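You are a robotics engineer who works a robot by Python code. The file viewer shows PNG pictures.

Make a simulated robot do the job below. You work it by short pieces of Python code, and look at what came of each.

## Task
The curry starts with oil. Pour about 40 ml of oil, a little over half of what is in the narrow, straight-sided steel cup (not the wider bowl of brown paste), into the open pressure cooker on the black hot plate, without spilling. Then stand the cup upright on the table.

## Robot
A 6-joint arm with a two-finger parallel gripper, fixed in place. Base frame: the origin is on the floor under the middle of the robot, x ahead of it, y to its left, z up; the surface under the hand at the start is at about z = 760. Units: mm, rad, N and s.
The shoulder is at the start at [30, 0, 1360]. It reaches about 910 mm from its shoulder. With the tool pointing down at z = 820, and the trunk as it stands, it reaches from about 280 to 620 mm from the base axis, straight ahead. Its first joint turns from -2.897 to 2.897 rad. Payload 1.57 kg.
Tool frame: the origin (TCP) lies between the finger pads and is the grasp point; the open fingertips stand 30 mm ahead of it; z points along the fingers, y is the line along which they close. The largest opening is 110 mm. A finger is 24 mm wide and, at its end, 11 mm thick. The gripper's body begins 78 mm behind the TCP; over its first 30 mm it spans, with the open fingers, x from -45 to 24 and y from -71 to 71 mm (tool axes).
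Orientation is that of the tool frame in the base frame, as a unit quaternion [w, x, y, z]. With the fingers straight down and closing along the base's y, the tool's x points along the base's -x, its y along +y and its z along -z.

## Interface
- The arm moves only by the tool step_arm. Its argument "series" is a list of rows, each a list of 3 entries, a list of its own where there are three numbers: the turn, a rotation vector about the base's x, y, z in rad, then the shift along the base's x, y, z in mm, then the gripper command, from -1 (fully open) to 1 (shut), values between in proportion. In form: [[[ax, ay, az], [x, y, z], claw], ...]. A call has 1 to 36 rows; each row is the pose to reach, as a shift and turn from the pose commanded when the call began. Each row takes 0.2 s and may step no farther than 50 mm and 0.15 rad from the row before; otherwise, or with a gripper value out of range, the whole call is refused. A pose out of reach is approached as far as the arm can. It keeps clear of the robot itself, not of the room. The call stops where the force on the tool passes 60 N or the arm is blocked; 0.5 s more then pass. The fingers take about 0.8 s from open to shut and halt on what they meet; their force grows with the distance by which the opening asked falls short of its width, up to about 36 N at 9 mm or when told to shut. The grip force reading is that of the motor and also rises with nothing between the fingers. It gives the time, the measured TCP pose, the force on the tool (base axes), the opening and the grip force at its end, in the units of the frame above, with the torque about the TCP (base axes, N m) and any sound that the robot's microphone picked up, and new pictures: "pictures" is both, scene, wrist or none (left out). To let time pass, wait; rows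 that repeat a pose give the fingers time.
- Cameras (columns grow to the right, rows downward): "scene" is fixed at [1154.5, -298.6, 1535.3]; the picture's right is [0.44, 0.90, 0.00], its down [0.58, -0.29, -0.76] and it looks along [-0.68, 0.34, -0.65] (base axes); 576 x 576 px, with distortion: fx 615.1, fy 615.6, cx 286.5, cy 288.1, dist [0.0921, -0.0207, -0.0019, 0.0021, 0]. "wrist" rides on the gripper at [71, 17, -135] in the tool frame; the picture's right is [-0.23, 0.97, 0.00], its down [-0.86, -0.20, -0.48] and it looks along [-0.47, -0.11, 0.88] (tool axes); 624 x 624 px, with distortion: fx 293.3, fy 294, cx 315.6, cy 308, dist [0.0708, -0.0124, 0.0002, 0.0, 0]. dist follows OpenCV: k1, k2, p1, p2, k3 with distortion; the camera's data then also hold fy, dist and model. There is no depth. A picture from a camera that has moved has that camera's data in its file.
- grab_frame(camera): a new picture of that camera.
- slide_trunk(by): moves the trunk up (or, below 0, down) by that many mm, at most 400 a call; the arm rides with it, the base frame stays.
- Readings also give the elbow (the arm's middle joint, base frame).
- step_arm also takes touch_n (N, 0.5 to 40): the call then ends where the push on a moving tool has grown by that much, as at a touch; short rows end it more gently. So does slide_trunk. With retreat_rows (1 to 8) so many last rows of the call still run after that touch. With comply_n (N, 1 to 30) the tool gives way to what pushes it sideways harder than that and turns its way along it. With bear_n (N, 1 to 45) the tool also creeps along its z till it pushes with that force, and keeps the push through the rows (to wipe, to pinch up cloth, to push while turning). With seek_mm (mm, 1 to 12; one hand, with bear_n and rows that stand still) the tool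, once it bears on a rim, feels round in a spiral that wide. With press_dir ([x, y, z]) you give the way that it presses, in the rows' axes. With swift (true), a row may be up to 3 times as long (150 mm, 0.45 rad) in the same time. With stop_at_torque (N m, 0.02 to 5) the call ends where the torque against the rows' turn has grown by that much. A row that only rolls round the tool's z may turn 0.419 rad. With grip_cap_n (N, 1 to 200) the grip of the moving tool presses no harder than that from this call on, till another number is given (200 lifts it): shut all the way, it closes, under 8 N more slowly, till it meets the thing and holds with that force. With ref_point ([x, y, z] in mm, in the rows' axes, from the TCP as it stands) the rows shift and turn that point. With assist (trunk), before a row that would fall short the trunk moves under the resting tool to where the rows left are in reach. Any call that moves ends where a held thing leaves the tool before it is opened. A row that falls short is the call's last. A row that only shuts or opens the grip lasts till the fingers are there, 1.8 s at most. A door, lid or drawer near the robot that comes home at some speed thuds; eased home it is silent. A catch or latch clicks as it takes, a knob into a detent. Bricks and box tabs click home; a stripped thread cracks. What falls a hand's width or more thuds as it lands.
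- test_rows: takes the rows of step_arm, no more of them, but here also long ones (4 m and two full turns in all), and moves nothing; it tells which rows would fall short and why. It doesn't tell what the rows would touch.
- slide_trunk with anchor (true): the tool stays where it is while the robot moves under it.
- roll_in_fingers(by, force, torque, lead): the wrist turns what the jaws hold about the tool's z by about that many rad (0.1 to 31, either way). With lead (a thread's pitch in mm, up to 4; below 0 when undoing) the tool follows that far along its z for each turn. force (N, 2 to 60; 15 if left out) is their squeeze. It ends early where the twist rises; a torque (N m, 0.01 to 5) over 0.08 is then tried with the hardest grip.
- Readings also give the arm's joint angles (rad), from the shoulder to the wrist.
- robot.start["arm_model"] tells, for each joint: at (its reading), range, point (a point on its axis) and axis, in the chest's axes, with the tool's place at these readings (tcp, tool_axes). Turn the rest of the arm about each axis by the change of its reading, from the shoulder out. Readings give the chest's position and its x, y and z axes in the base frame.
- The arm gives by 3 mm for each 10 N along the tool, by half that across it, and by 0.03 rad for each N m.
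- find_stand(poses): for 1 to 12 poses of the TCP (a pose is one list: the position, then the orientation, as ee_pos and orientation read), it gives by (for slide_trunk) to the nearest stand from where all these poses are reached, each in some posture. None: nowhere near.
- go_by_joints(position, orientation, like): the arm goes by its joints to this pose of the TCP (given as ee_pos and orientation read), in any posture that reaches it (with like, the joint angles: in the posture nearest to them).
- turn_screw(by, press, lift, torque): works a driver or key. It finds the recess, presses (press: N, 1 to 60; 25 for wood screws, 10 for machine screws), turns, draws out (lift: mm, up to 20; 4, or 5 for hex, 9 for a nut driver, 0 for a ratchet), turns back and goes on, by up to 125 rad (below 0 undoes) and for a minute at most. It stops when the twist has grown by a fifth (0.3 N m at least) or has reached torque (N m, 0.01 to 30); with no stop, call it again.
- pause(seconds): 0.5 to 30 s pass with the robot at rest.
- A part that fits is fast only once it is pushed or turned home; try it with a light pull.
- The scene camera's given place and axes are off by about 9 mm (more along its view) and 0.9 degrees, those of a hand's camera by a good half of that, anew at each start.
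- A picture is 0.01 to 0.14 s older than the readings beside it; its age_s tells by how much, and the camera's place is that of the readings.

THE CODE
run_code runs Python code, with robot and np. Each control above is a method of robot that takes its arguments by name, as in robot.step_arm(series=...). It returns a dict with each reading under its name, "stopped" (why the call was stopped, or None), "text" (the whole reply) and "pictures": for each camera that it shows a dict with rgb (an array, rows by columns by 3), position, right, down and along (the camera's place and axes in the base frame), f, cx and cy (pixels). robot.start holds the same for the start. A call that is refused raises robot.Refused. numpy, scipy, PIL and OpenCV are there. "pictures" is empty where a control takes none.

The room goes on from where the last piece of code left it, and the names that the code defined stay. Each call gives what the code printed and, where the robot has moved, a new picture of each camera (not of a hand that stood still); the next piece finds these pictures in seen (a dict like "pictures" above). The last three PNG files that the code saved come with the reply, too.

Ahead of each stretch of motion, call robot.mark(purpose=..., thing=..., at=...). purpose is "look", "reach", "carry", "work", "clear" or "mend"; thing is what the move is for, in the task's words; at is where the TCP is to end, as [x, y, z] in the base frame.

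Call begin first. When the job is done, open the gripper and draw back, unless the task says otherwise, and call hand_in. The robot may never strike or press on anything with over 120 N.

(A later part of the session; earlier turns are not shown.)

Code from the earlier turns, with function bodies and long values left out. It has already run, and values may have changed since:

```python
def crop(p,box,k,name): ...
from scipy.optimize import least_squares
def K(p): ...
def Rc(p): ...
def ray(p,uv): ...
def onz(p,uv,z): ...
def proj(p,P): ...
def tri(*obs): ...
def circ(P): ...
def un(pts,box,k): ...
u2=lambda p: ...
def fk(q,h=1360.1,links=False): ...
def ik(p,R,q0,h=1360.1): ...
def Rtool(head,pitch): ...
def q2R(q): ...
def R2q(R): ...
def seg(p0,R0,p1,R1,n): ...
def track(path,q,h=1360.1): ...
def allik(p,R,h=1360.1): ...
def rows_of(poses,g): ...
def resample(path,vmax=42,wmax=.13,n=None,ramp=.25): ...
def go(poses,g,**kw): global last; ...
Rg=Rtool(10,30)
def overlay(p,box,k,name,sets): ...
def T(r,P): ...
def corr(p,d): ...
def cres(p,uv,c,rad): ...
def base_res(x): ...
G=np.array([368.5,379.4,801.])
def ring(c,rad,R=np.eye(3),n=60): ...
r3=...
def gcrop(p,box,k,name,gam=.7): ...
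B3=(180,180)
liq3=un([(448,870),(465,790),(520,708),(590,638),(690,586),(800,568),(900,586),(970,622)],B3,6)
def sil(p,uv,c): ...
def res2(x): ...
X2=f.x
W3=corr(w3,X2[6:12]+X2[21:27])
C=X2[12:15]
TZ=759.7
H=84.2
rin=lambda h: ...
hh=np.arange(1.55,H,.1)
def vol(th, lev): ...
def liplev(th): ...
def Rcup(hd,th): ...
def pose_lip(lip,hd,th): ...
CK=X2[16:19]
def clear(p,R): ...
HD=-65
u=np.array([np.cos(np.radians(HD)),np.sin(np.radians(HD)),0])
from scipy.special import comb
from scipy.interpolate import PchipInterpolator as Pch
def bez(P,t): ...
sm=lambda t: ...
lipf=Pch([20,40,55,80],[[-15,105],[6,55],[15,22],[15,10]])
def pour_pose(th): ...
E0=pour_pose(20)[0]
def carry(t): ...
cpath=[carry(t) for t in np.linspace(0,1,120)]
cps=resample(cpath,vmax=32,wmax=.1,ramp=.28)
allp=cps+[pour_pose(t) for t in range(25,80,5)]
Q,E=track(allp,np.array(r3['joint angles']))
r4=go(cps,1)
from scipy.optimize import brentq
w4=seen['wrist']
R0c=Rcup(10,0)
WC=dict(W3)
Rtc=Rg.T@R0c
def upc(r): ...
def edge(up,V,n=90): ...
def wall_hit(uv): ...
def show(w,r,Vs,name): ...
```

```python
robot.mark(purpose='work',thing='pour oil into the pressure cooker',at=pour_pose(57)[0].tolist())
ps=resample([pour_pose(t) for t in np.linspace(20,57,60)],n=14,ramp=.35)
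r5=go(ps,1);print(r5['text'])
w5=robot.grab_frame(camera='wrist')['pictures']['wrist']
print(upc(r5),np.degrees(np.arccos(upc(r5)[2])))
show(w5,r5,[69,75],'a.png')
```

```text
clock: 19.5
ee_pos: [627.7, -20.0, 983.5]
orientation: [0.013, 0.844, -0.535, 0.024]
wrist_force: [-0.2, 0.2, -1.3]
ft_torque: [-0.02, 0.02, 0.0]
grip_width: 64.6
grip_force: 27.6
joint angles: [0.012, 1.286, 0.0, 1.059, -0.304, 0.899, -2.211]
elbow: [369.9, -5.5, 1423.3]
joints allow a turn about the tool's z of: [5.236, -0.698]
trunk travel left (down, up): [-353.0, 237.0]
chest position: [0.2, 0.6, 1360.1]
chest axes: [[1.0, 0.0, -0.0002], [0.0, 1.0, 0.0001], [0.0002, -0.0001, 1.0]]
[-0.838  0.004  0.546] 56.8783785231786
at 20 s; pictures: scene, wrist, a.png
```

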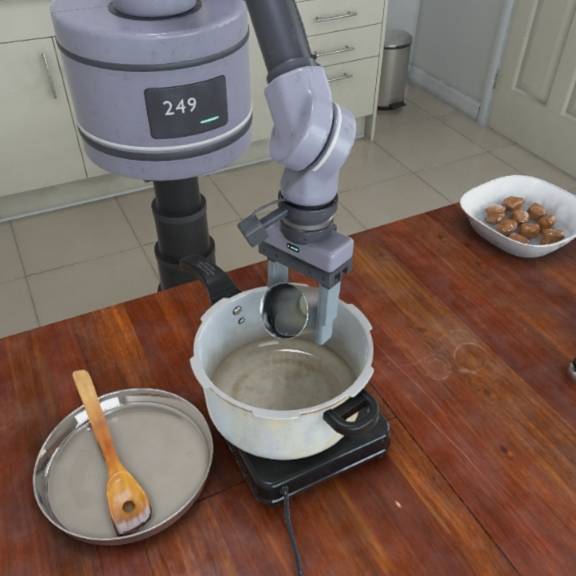

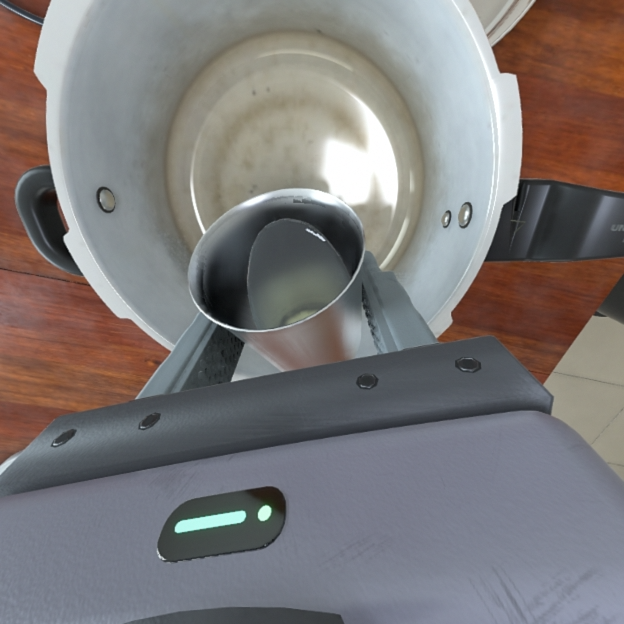

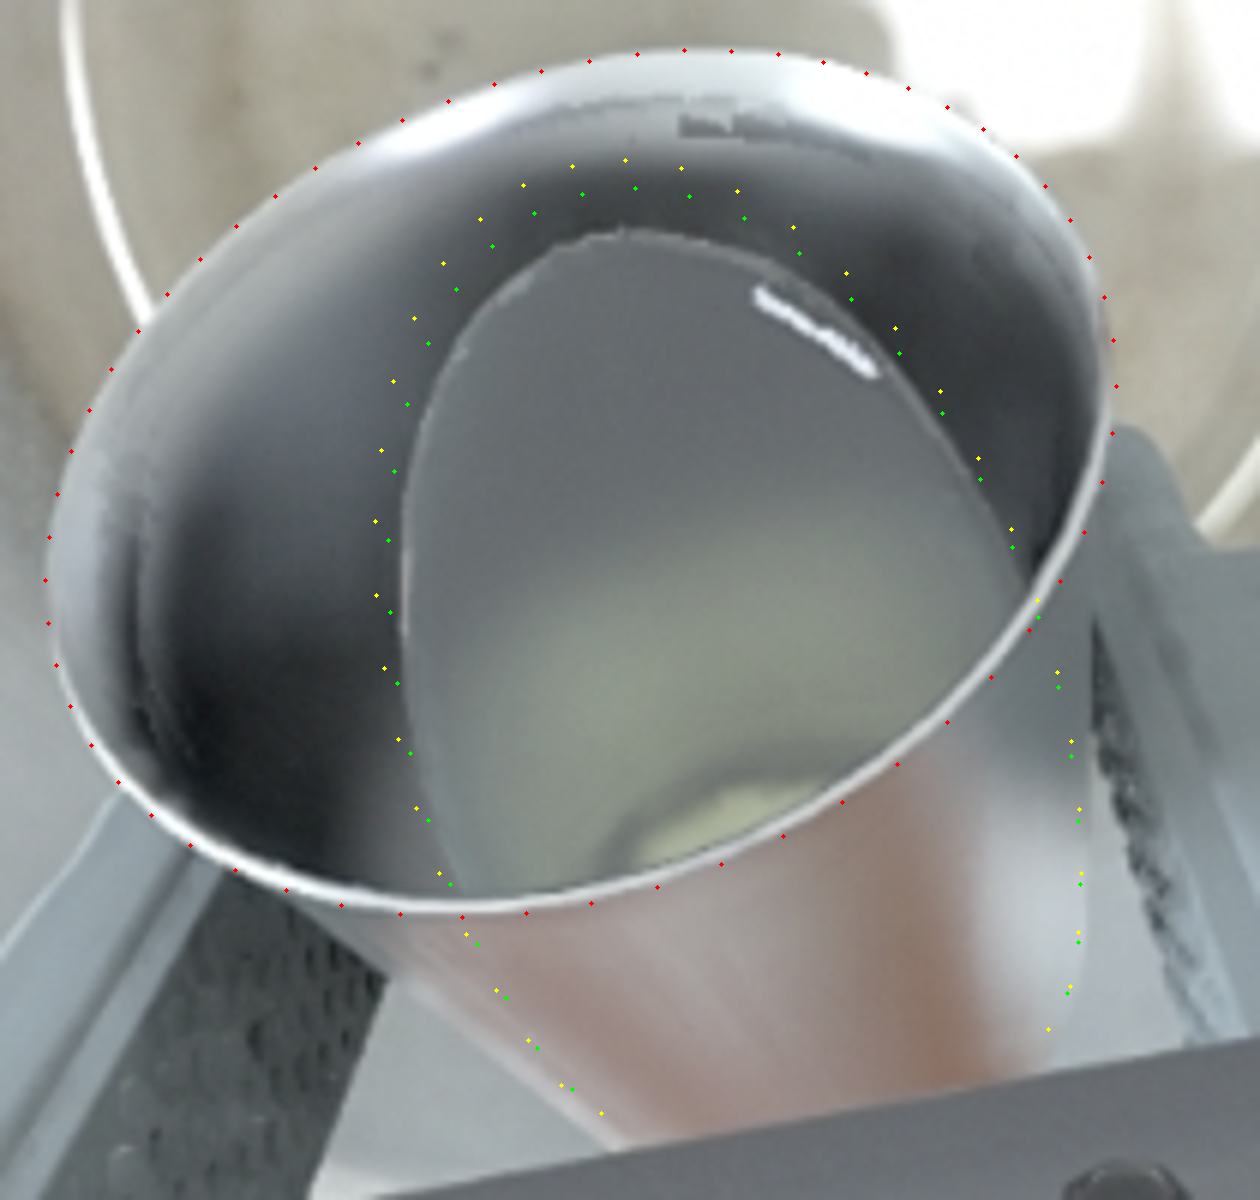

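```python
liq4=un([(447,870),(450,770),(475,690),(520,615),(590,548),(680,503),(770,490),(860,508),(940,548),(1000,605)],B3,6)
liq5=un([(462,880),(425,780),(403,650),(402,520),(420,410),(462,330),(530,262),(620,229),(700,238),(780,262),(860,330),(930,410),(985,500),(1020,575)],B3,6)
data=[(liq3,np.array([0,0,1.])),(liq4,upc(r4)),(liq5,upc(r5))]
def prof(h,r0,sl,hb): return r0+sl*(h-40)-np.clip(1-(h-hb)/4,0,1)**2*2
def vol2(th,lev,r0,sl,hb):
    h=np.linspace(hb,H,500);t=np.radians(th);r=prof(h,r0,sl,hb)
    if th<1: h=np.linspace(hb,lev,300);return np.trapezoid(np.pi*prof(h,r0,sl,hb)**2,h)/1000
    a=np.clip((h*np.cos(t)-lev)/np.sin(t)/r,-1,1)
    return np.trapezoid(r*r*(np.arccos(a)-a*np.sqrt(1-a*a)),h)/1000
def eres(uv,up,V,g):
    th=np.degrees(np.arccos(up[2]));lev=brentq(lambda l:vol2(th,l,*g)-V,-40 if th>1 else g[2],90)
    d=ray(WC,uv);P=WC['position']+d*((lev-WC['position']@up)/(d@up))[:,None]
    return np.hypot(P[:,0],P[:,1])-prof(P[:,2],*g)
for hb in (1,2,3,4,6):
    f=least_squares(lambda x:np.concatenate([eres(uv,up,x[0],(x[1],x[2],hb)) for uv,up in data]+[[(x[2]-.067)/.03]]),[69,31,.067])
    V,r0,sl=f.x;g=(r0,sl,hb)
    out=[]
    for rl in (prof(H,*g),35.5):
        ret=lambda th:vol2(th,H*np.cos(np.radians(th))-rl*np.sin(np.radians(th)),*g)
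        out+=[brentq(lambda t:ret(t)-V,40,85),brentq(lambda t:ret(t)-V+40,40,85)]
    print(hb,f.x,np.std(f.fun),np.array(out))
print(f.fun)
```

```text
1 [71.727 30.442  0.041] 0.5122777312744785 [62.565 73.136 59.575 69.829]
2 [69.03  30.547  0.043] 0.4922843002680409 [62.701 73.627 59.845 70.459]
3 [66.297 30.662  0.045] 0.4701111880726981 [62.848 74.162 60.151 71.162]
4 [63.529 30.787  0.048] 0.44578904863671814 [63.007 74.747 60.497 71.947]
6 [57.889 31.065  0.054] 0.3918167292087881 [63.356 76.1   61.315 73.81 ]
[-0.171  0.048 -0.635 -0.146  0.163  0.22  -0.092 -0.256 -0.375 -0.107 -0.01   0.148  0.378  0.669  0.816  0.596  0.614  0.427 -0.877 -0.255 -0.202 -0.128
  0.053 -0.287 -0.49  -0.517 -0.554  0.001 -0.091  0.126  0.218  0.304 -0.425]
at 20 s; pictures: none, as the robot has not moved
```

```python
F0=[]
for i in range(3):
    r=robot.pause(seconds=3);F0.append(r['mean force'])
print(r['text']);print(F0)
w5b=robot.grab_frame(camera='wrist')['pictures']['wrist'];s5=robot.grab_frame(camera='scene')['pictures']['scene']
show(w5b,r,[61],'a.png');crop(s5,(245,265,345,355),10,'b.png')
```

```text
clock: 29.1
ee_pos: [627.7, -20.0, 983.6]
orientation: [0.014, 0.844, -0.536, 0.023]
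wrist_force: [0.2, 0.2, -1.1]
mean force: [0.05, -0.03, -1.27]
ft_torque: [-0.02, -0.01, 0.03]
grip_width: 64.6
grip_force: 28.0
joint angles: [0.012, 1.286, 0.0, 1.059, -0.305, 0.899, -2.21]
elbow: [369.9, -5.5, 1423.3]
trunk travel left (down, up): [-353.0, 237.0]
chest position: [0.1, 0.7, 1360.1]
chest axes: [[1.0, 0.0, -0.0001], [0.0, 1.0, 0.0], [0.0001, 0.0, 1.0]]
[[0.17, -0.07, -1.33], [-0.1, 0.01, -1.11], [0.05, -0.03, -1.27]]
at 29 s; pictures: scene, wrist, a.png, b.png
```

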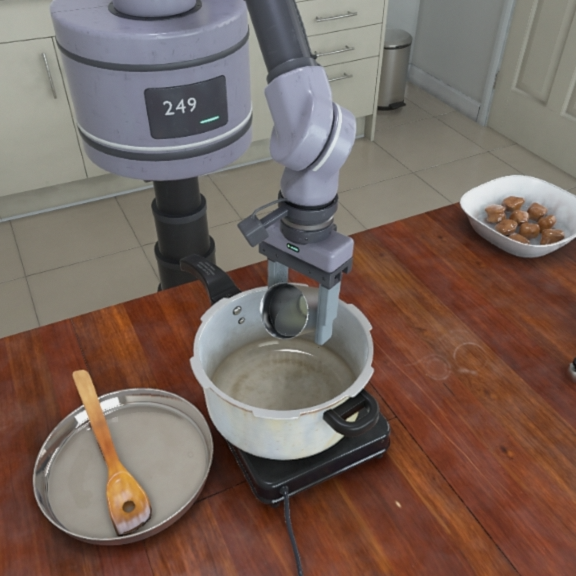

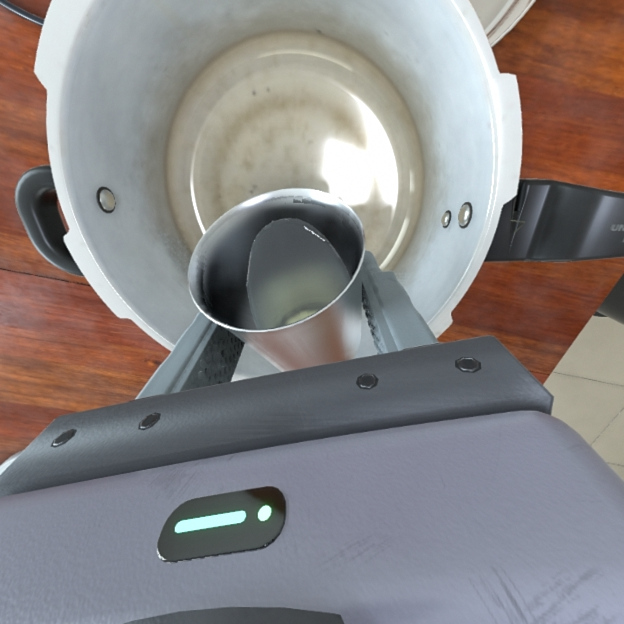

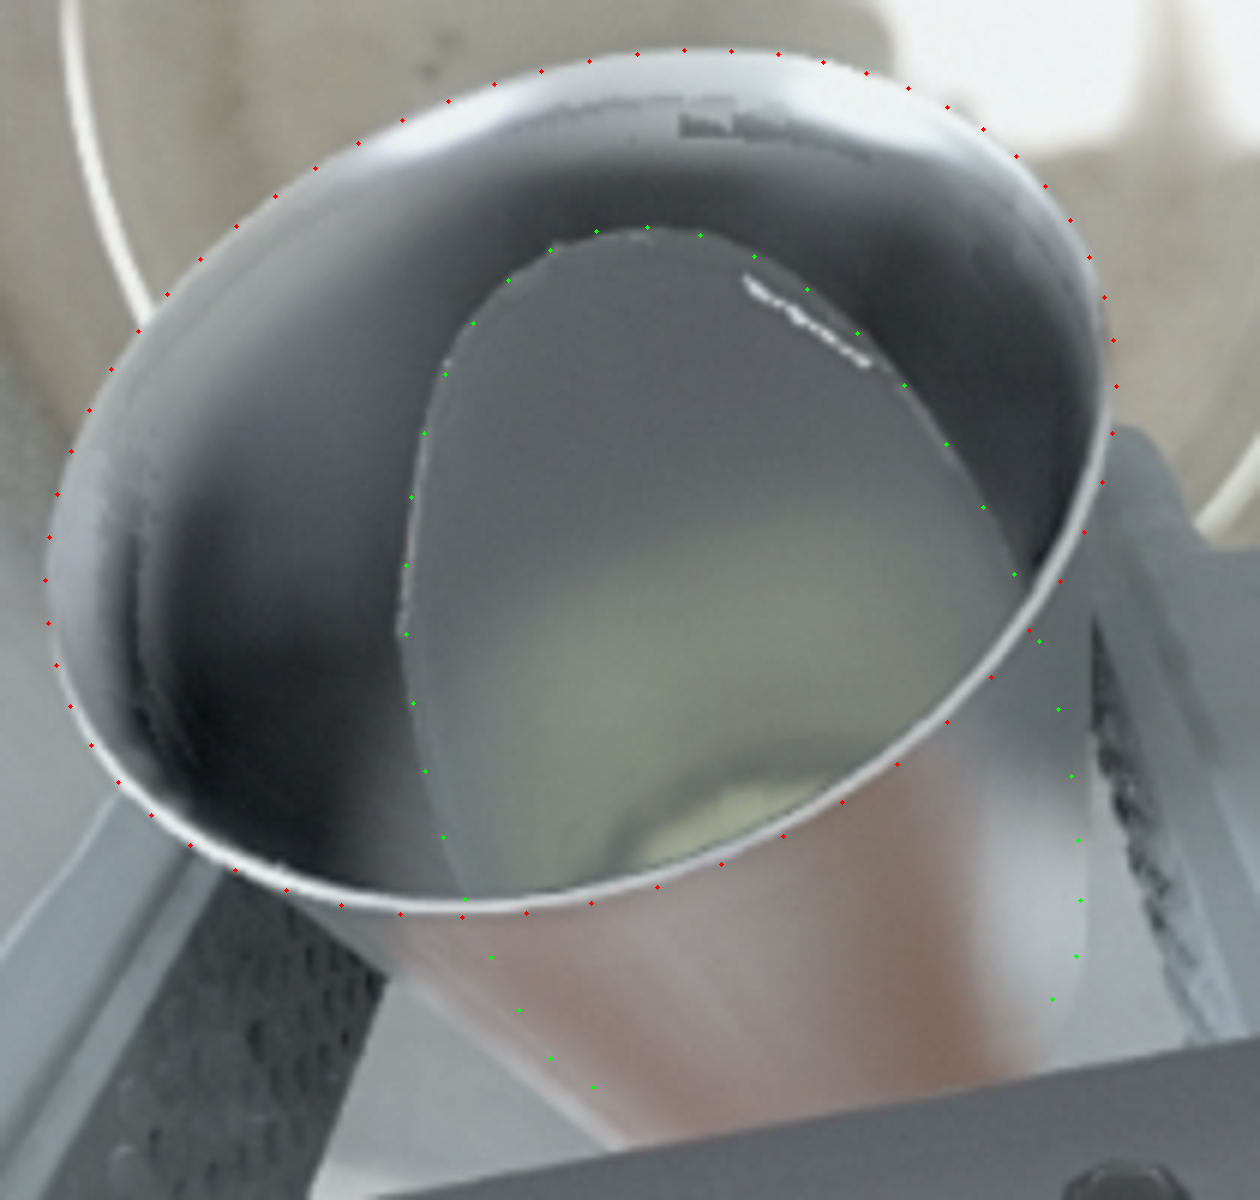

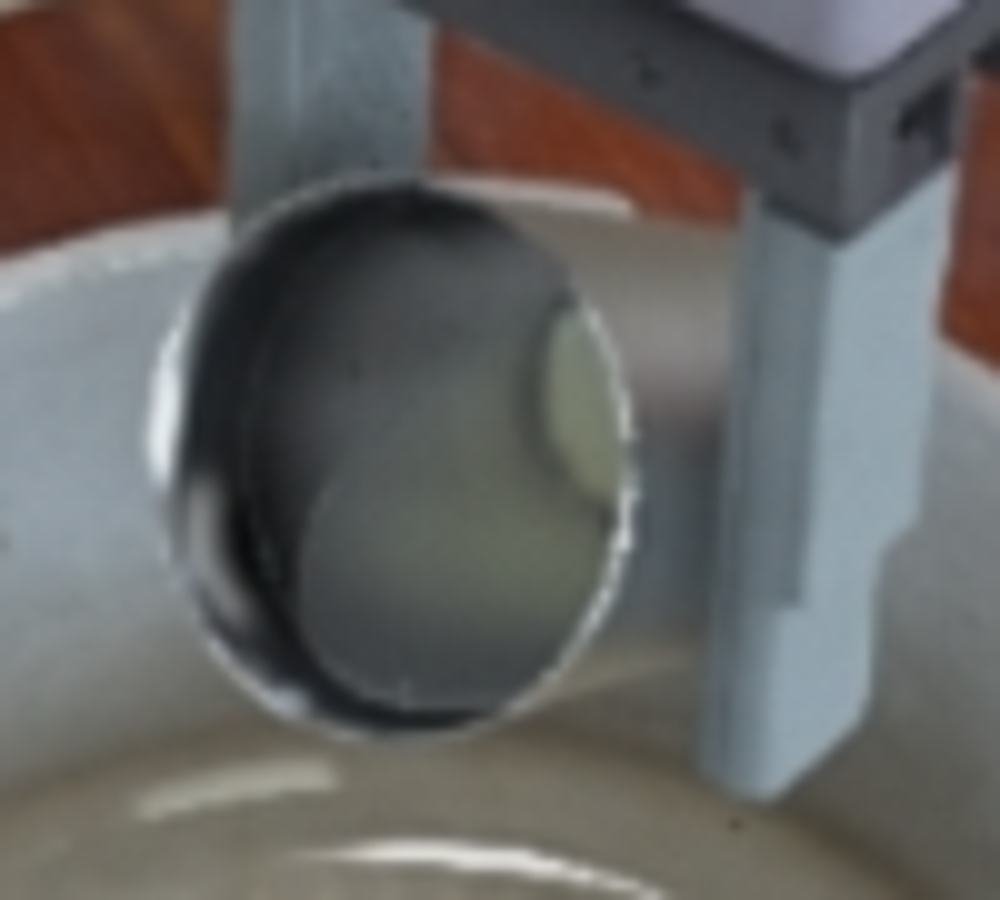

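```python
robot.mark(purpose='work',thing='pour oil into the pressure cooker',at=pour_pose(70)[0].tolist())
ps=resample([pour_pose(t) for t in np.linspace(57,70,40)],n=16,ramp=.2)
r6=go(ps,1,pictures='both');print(r6['text'])
w6a=r6['pictures']['wrist'];s6a=r6['pictures']['scene']
r6=robot.pause(seconds=1.5)
w6=robot.grab_frame(camera='wrist')['pictures']['wrist']
print(upc(r6),np.degrees(np.arccos(upc(r6)[2])))
show(w6a,r6,[35,45],'a.png');show(w6,r6,[35,45],'b.png');crop(s6a,(200,260,380,420),6,'c.png')
```

```text
clock: 32.4
ee_pos: [628.4, -20.7, 987.5]
orientation: [-0.046, 0.842, -0.532, -0.071]
wrist_force: [0.1, 0.3, -1.6]
ft_torque: [0.01, -0.01, 0.0]
grip_width: 64.6
grip_force: 27.5
joint angles: [0.094, 1.379, 0.0, 0.841, -0.152, 1.187, -2.529]
elbow: [371.0, -32.3, 1388.2]
joints allow a turn about the tool's z of: [5.411, -0.349]
trunk travel left (down, up): [-353.0, 237.0]
chest position: [0.1, 0.7, 1360.1]
chest axes: [[1.0, 0.0, -0.0001], [0.0, 1.0, 0.0], [0.0001, 0.0, 1.0]]
[-0.938  0.002  0.347] 69.70952143845186
at 34 s; pictures: scene, wrist, a.png, b.png, c.png
```

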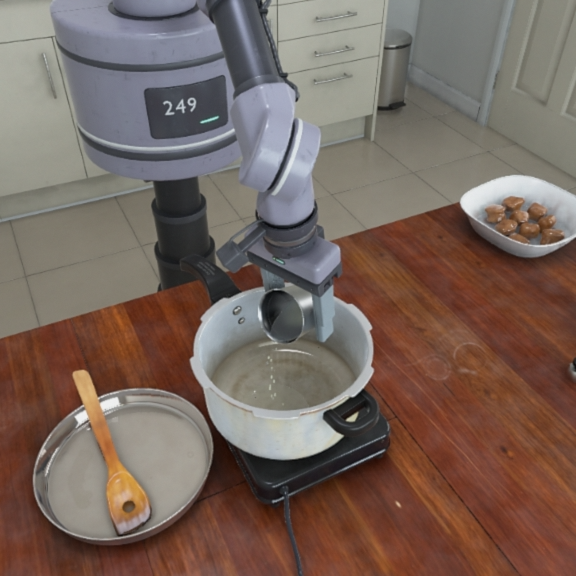

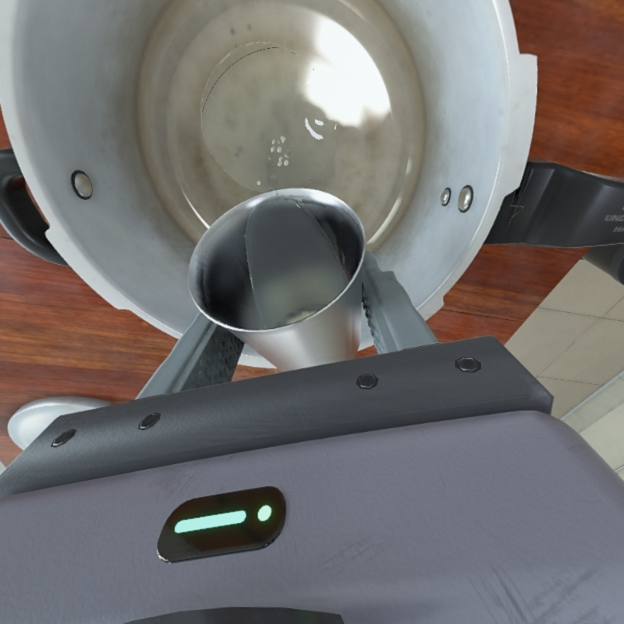

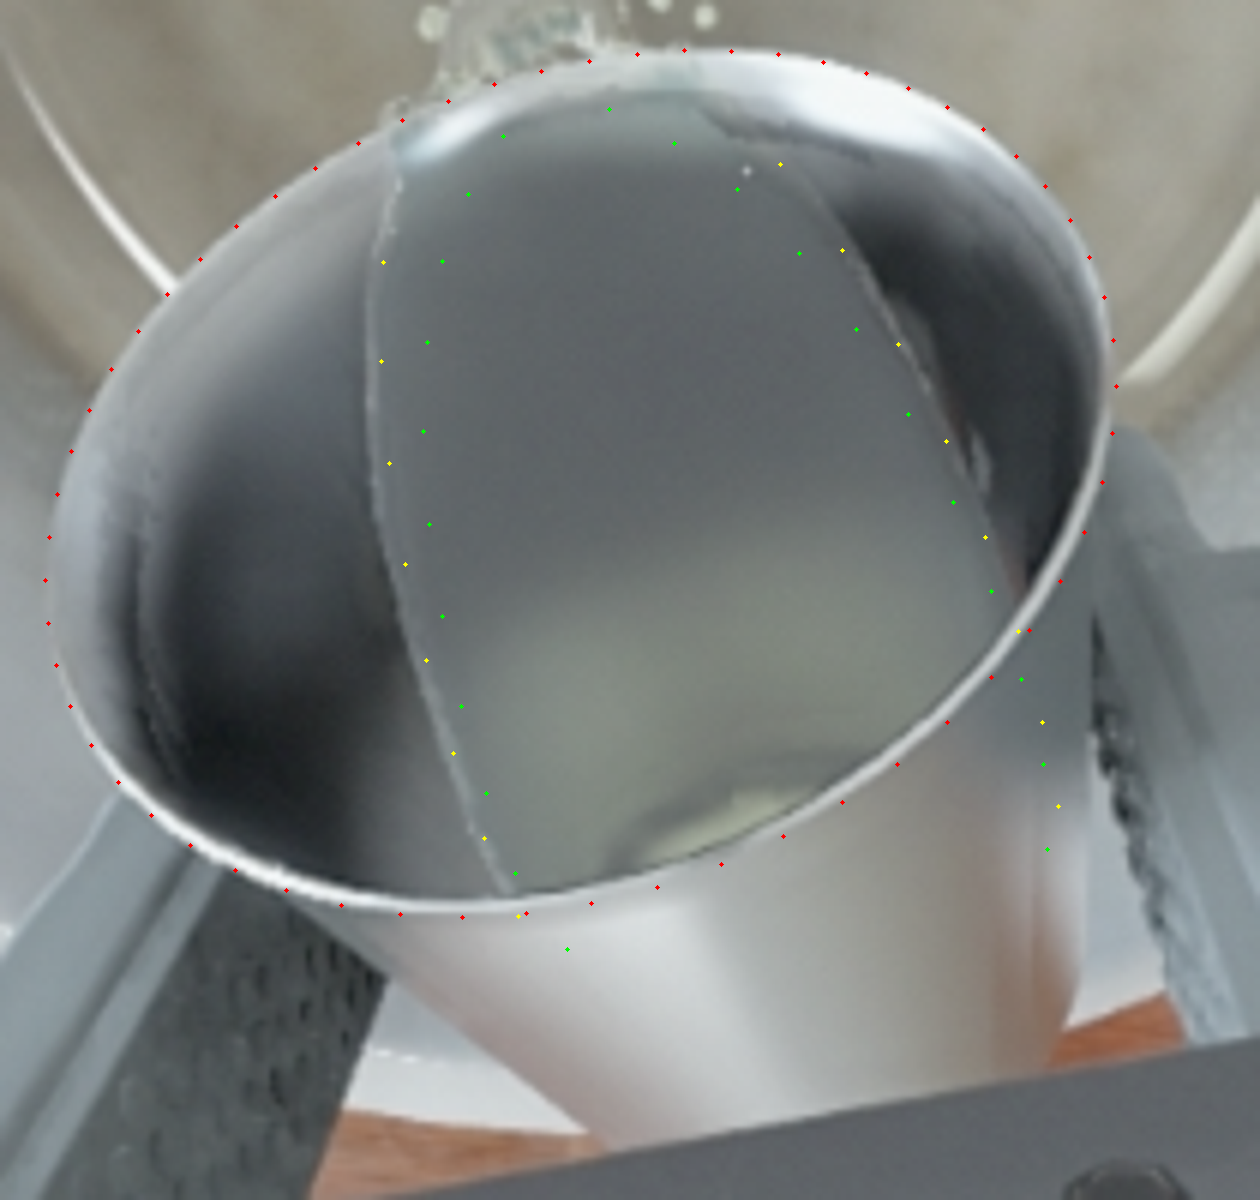

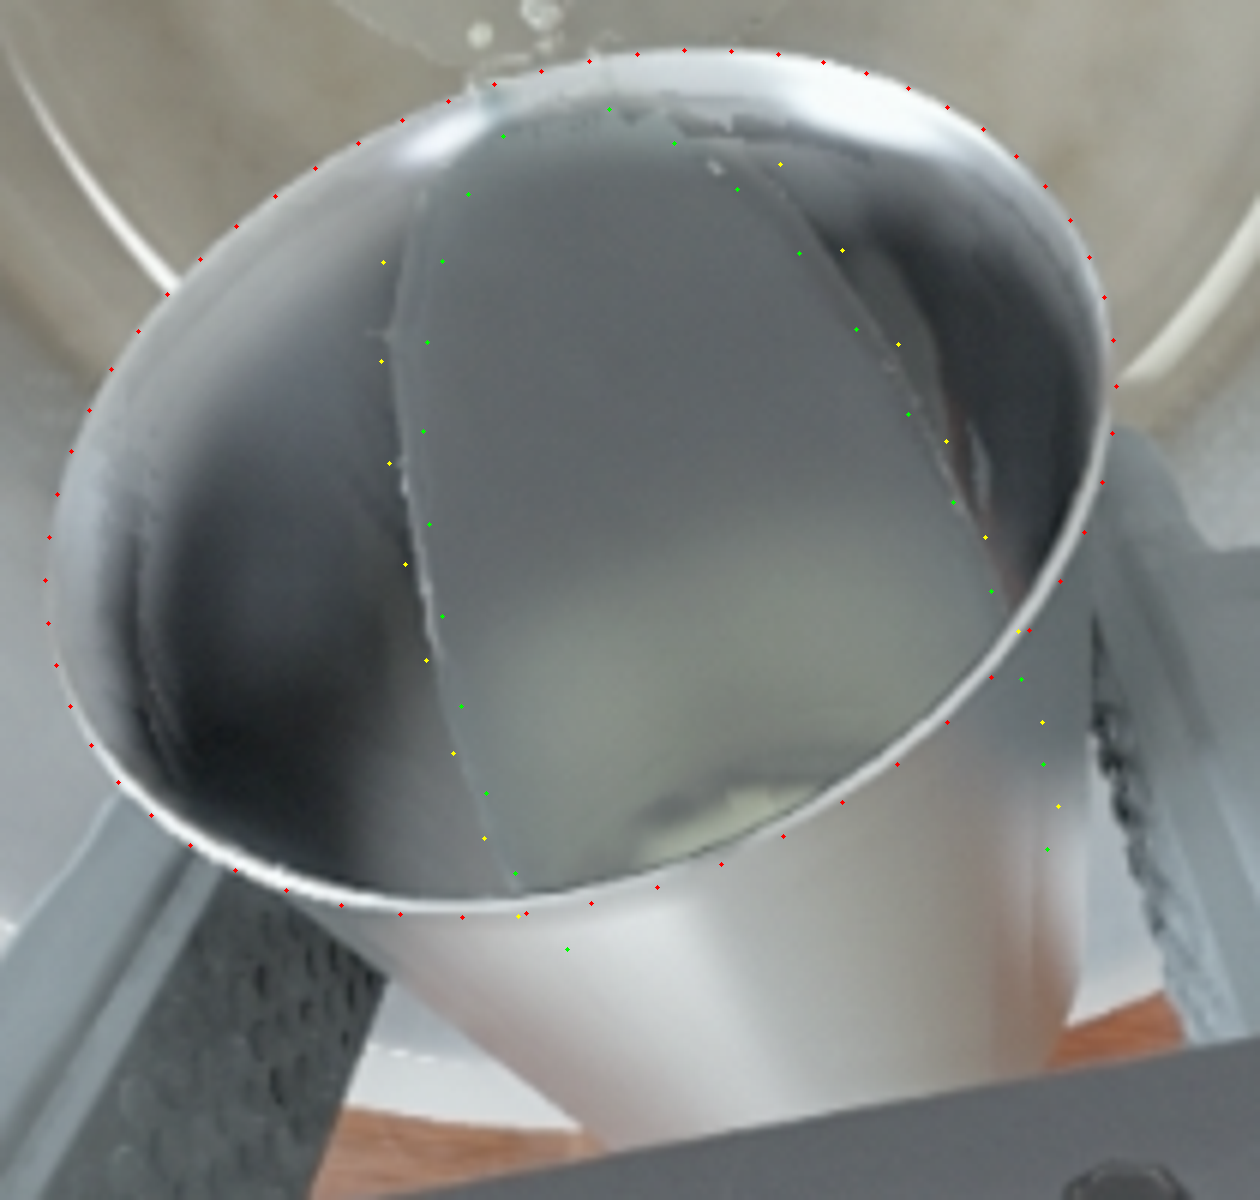

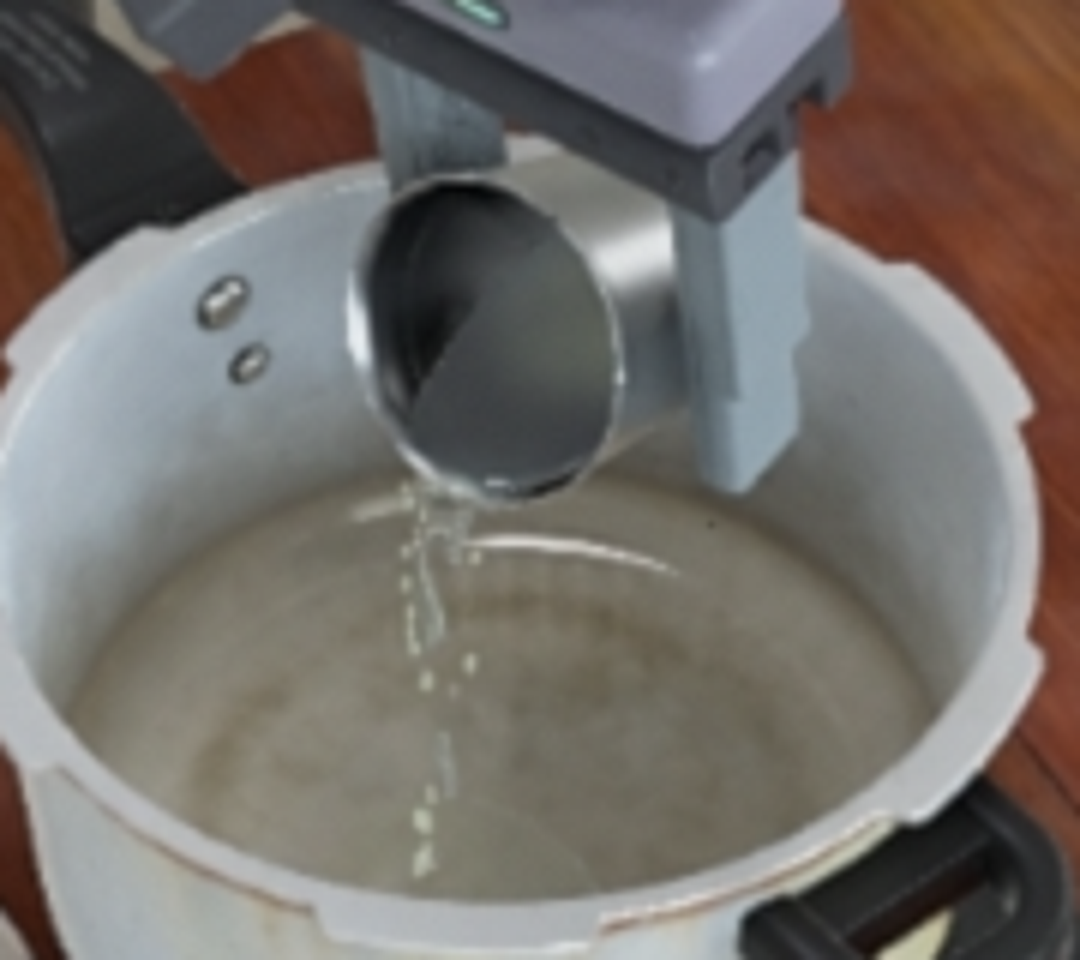

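```python
w7=robot.grab_frame(camera='wrist')['pictures']['wrist']
liq6a=un([(510,890),(455,770),(405,630),(375,500),(367,380),(375,270),(830,215),(890,320),(950,430),(995,540)],B3,6)
liq6=un([(520,890),(470,760),(432,640),(403,480),(392,340),(410,230),(790,195),(850,290),(915,400),(965,510)],B3,6)
for uv,up in data+[(liq6a,upc(r6)),(liq6,upc(r6))]:
    P=wall_hit(uv);th=np.degrees(np.arccos(up[2]));print(round(th,1),np.array([vol(th,l) for l in P@up]).round(1),(P@up-liplev(th)).mean())
for g in [(30.55,.043,2),(30.66,.045,3),(31.,.06,2),(31.5,.067,1.5),(32,.067,1)]:
    print(g,[(lambda f:(round(float(f.x[0]),1),round(float(np.std(f.fun)),2)))(least_squares(lambda x:eres(uv,up,x[0],g),[50])) for uv,up in data+[(liq6a,upc(r6)),(liq6,upc(r6))]])
show(w7,r6,[35,40],'a.png');crop(w7,(130,0,440,260),4,'b.png')
```

```text
0.0 [67.1 68.6 66.2 68.3 69.4 69.4 68.  66.5] -57.85563944265459
19.8 [64.9 67.4 68.1 68.9 69.7 70.9 71.6 70.8 71.3 70.3] -42.030893886341
56.9 [58.  63.3 63.7 64.1 64.8 62.9 61.6 61.1 60.6 63.6 62.8 64.2 65.1 66.1] -5.293933320531906
69.7 [42.6 47.1 51.1 51.6 49.1 46.7 48.  47.1 49.8 51.1] 3.2689508856544327
69.7 [36.2 37.5 40.6 41.4 42.4 41.2 42.4 40.4 40.4 39.5] 1.3459229801881007
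(30.55, 0.043, 2) [(68.6, 0.25), (71.3, 0.37), (66.9, 0.38), (51.5, 0.63), (43.5, 0.69)]
(30.66, 0.045, 3) [(65.9, 0.25), (68.4, 0.36), (64.4, 0.36), (49.9, 0.61), (42.0, 0.66)]
(31.0, 0.06, 2) [(67.7, 0.25), (69.7, 0.33), (63.6, 0.3), (49.2, 0.45), (41.2, 0.42)]
(31.5, 0.067, 1.5) [(68.9, 0.28), (70.3, 0.33), (63.0, 0.27), (48.5, 0.41), (40.6, 0.35)]
(32, 0.067, 1) [(70.6, 0.33), (71.6, 0.38), (63.4, 0.27), (48.7, 0.44), (40.8, 0.41)]
at 37 s; pictures: a.png, b.png
```

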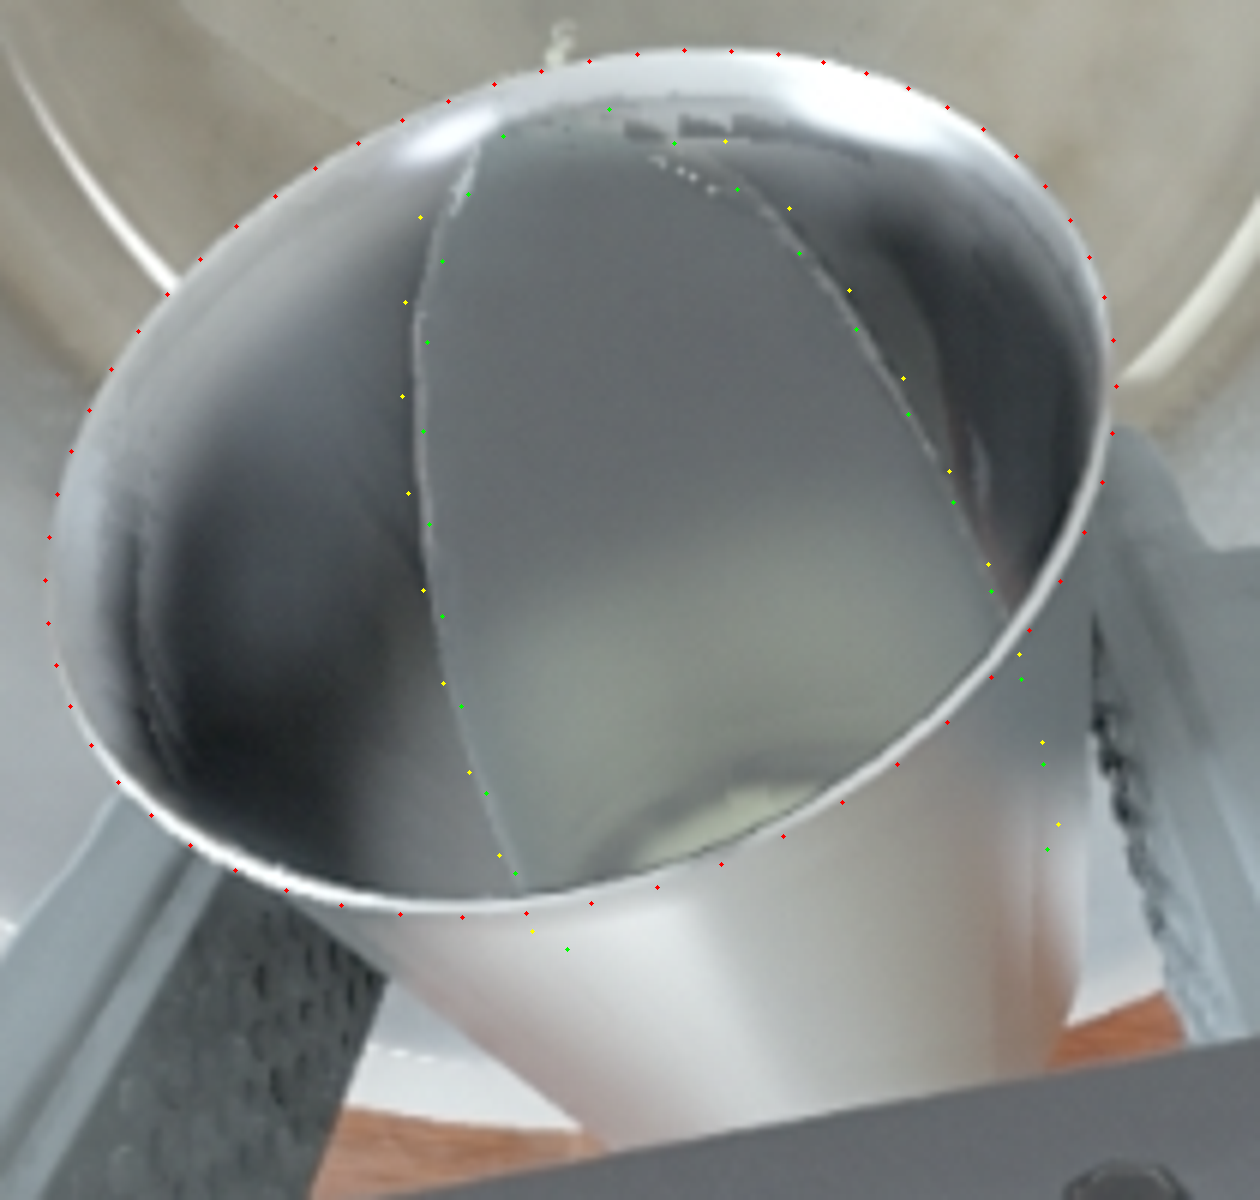

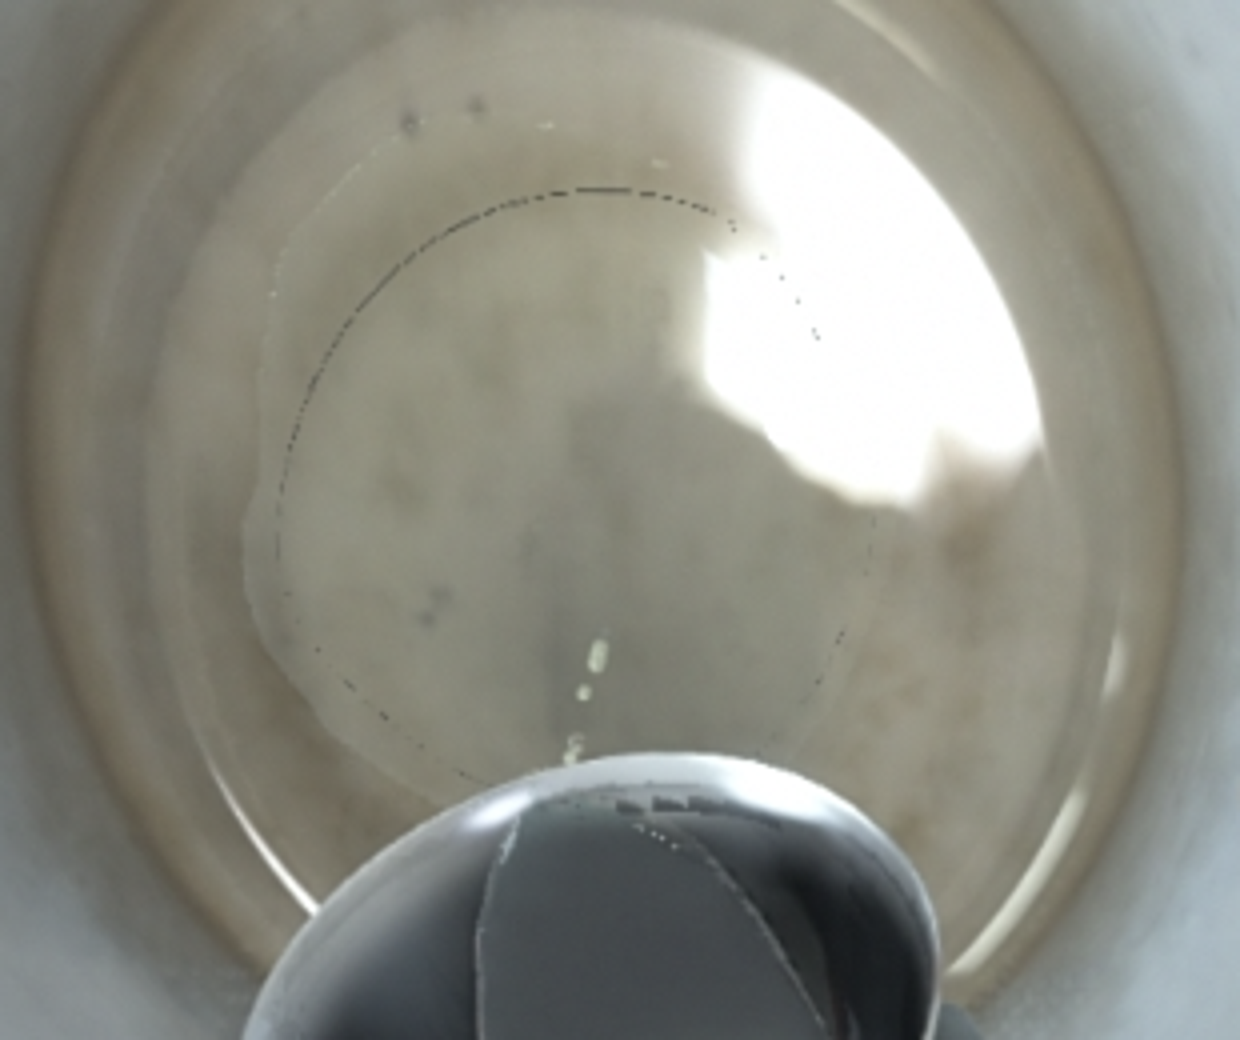

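```python
robot.mark(purpose='work',thing='pour oil into the pressure cooker',at=pour_pose(73.5)[0].tolist())
ps=resample([pour_pose(t) for t in np.linspace(70,73.5,20)],n=5,ramp=.3)
r8=go(ps,1)
r8=robot.pause(seconds=3.0)
w8=robot.grab_frame(camera='wrist')['pictures']['wrist']
robot.mark(purpose='work',thing='pour oil into the pressure cooker',at=pour_pose(57)[0].tolist())
ps=resample([pour_pose(t) for t in np.linspace(73.5,57,30)],n=6,ramp=.35)
r9=go(ps,1);print(r9['text'])
print(np.degrees(np.arccos(upc(r8)[2])),np.degrees(np.arccos(upc(r9)[2])))
show(w8,r8,[23,28],'a.png')
w9=robot.grab_frame(camera='wrist')['pictures']['wrist'];show(w9,r9,[20,25,30],'b.png')
```

```text
clock: 43.2
ee_pos: [628.6, -18.1, 984.2]
orientation: [0.014, 0.844, -0.536, 0.023]
wrist_force: [0.5, 0.2, -0.5]
ft_torque: [-0.02, 0.0, -0.02]
grip_width: 64.5
grip_force: 27.7
joint angles: [0.01, 1.285, 0.0, 1.059, -0.304, 0.901, -2.21]
elbow: [367.0, -0.9, 1421.3]
joints allow a turn about the tool's z of: [5.236, -0.698]
trunk travel left (down, up): [-353.0, 237.0]
chest position: [0.2, 0.7, 1360.1]
chest axes: [[1.0, 0.0, -0.0001], [0.0, 1.0, 0.0], [0.0001, 0.0, 1.0]]
73.43950298611342 56.91528222740608
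at 44 s; pictures: scene, wrist, a.png, b.png
```

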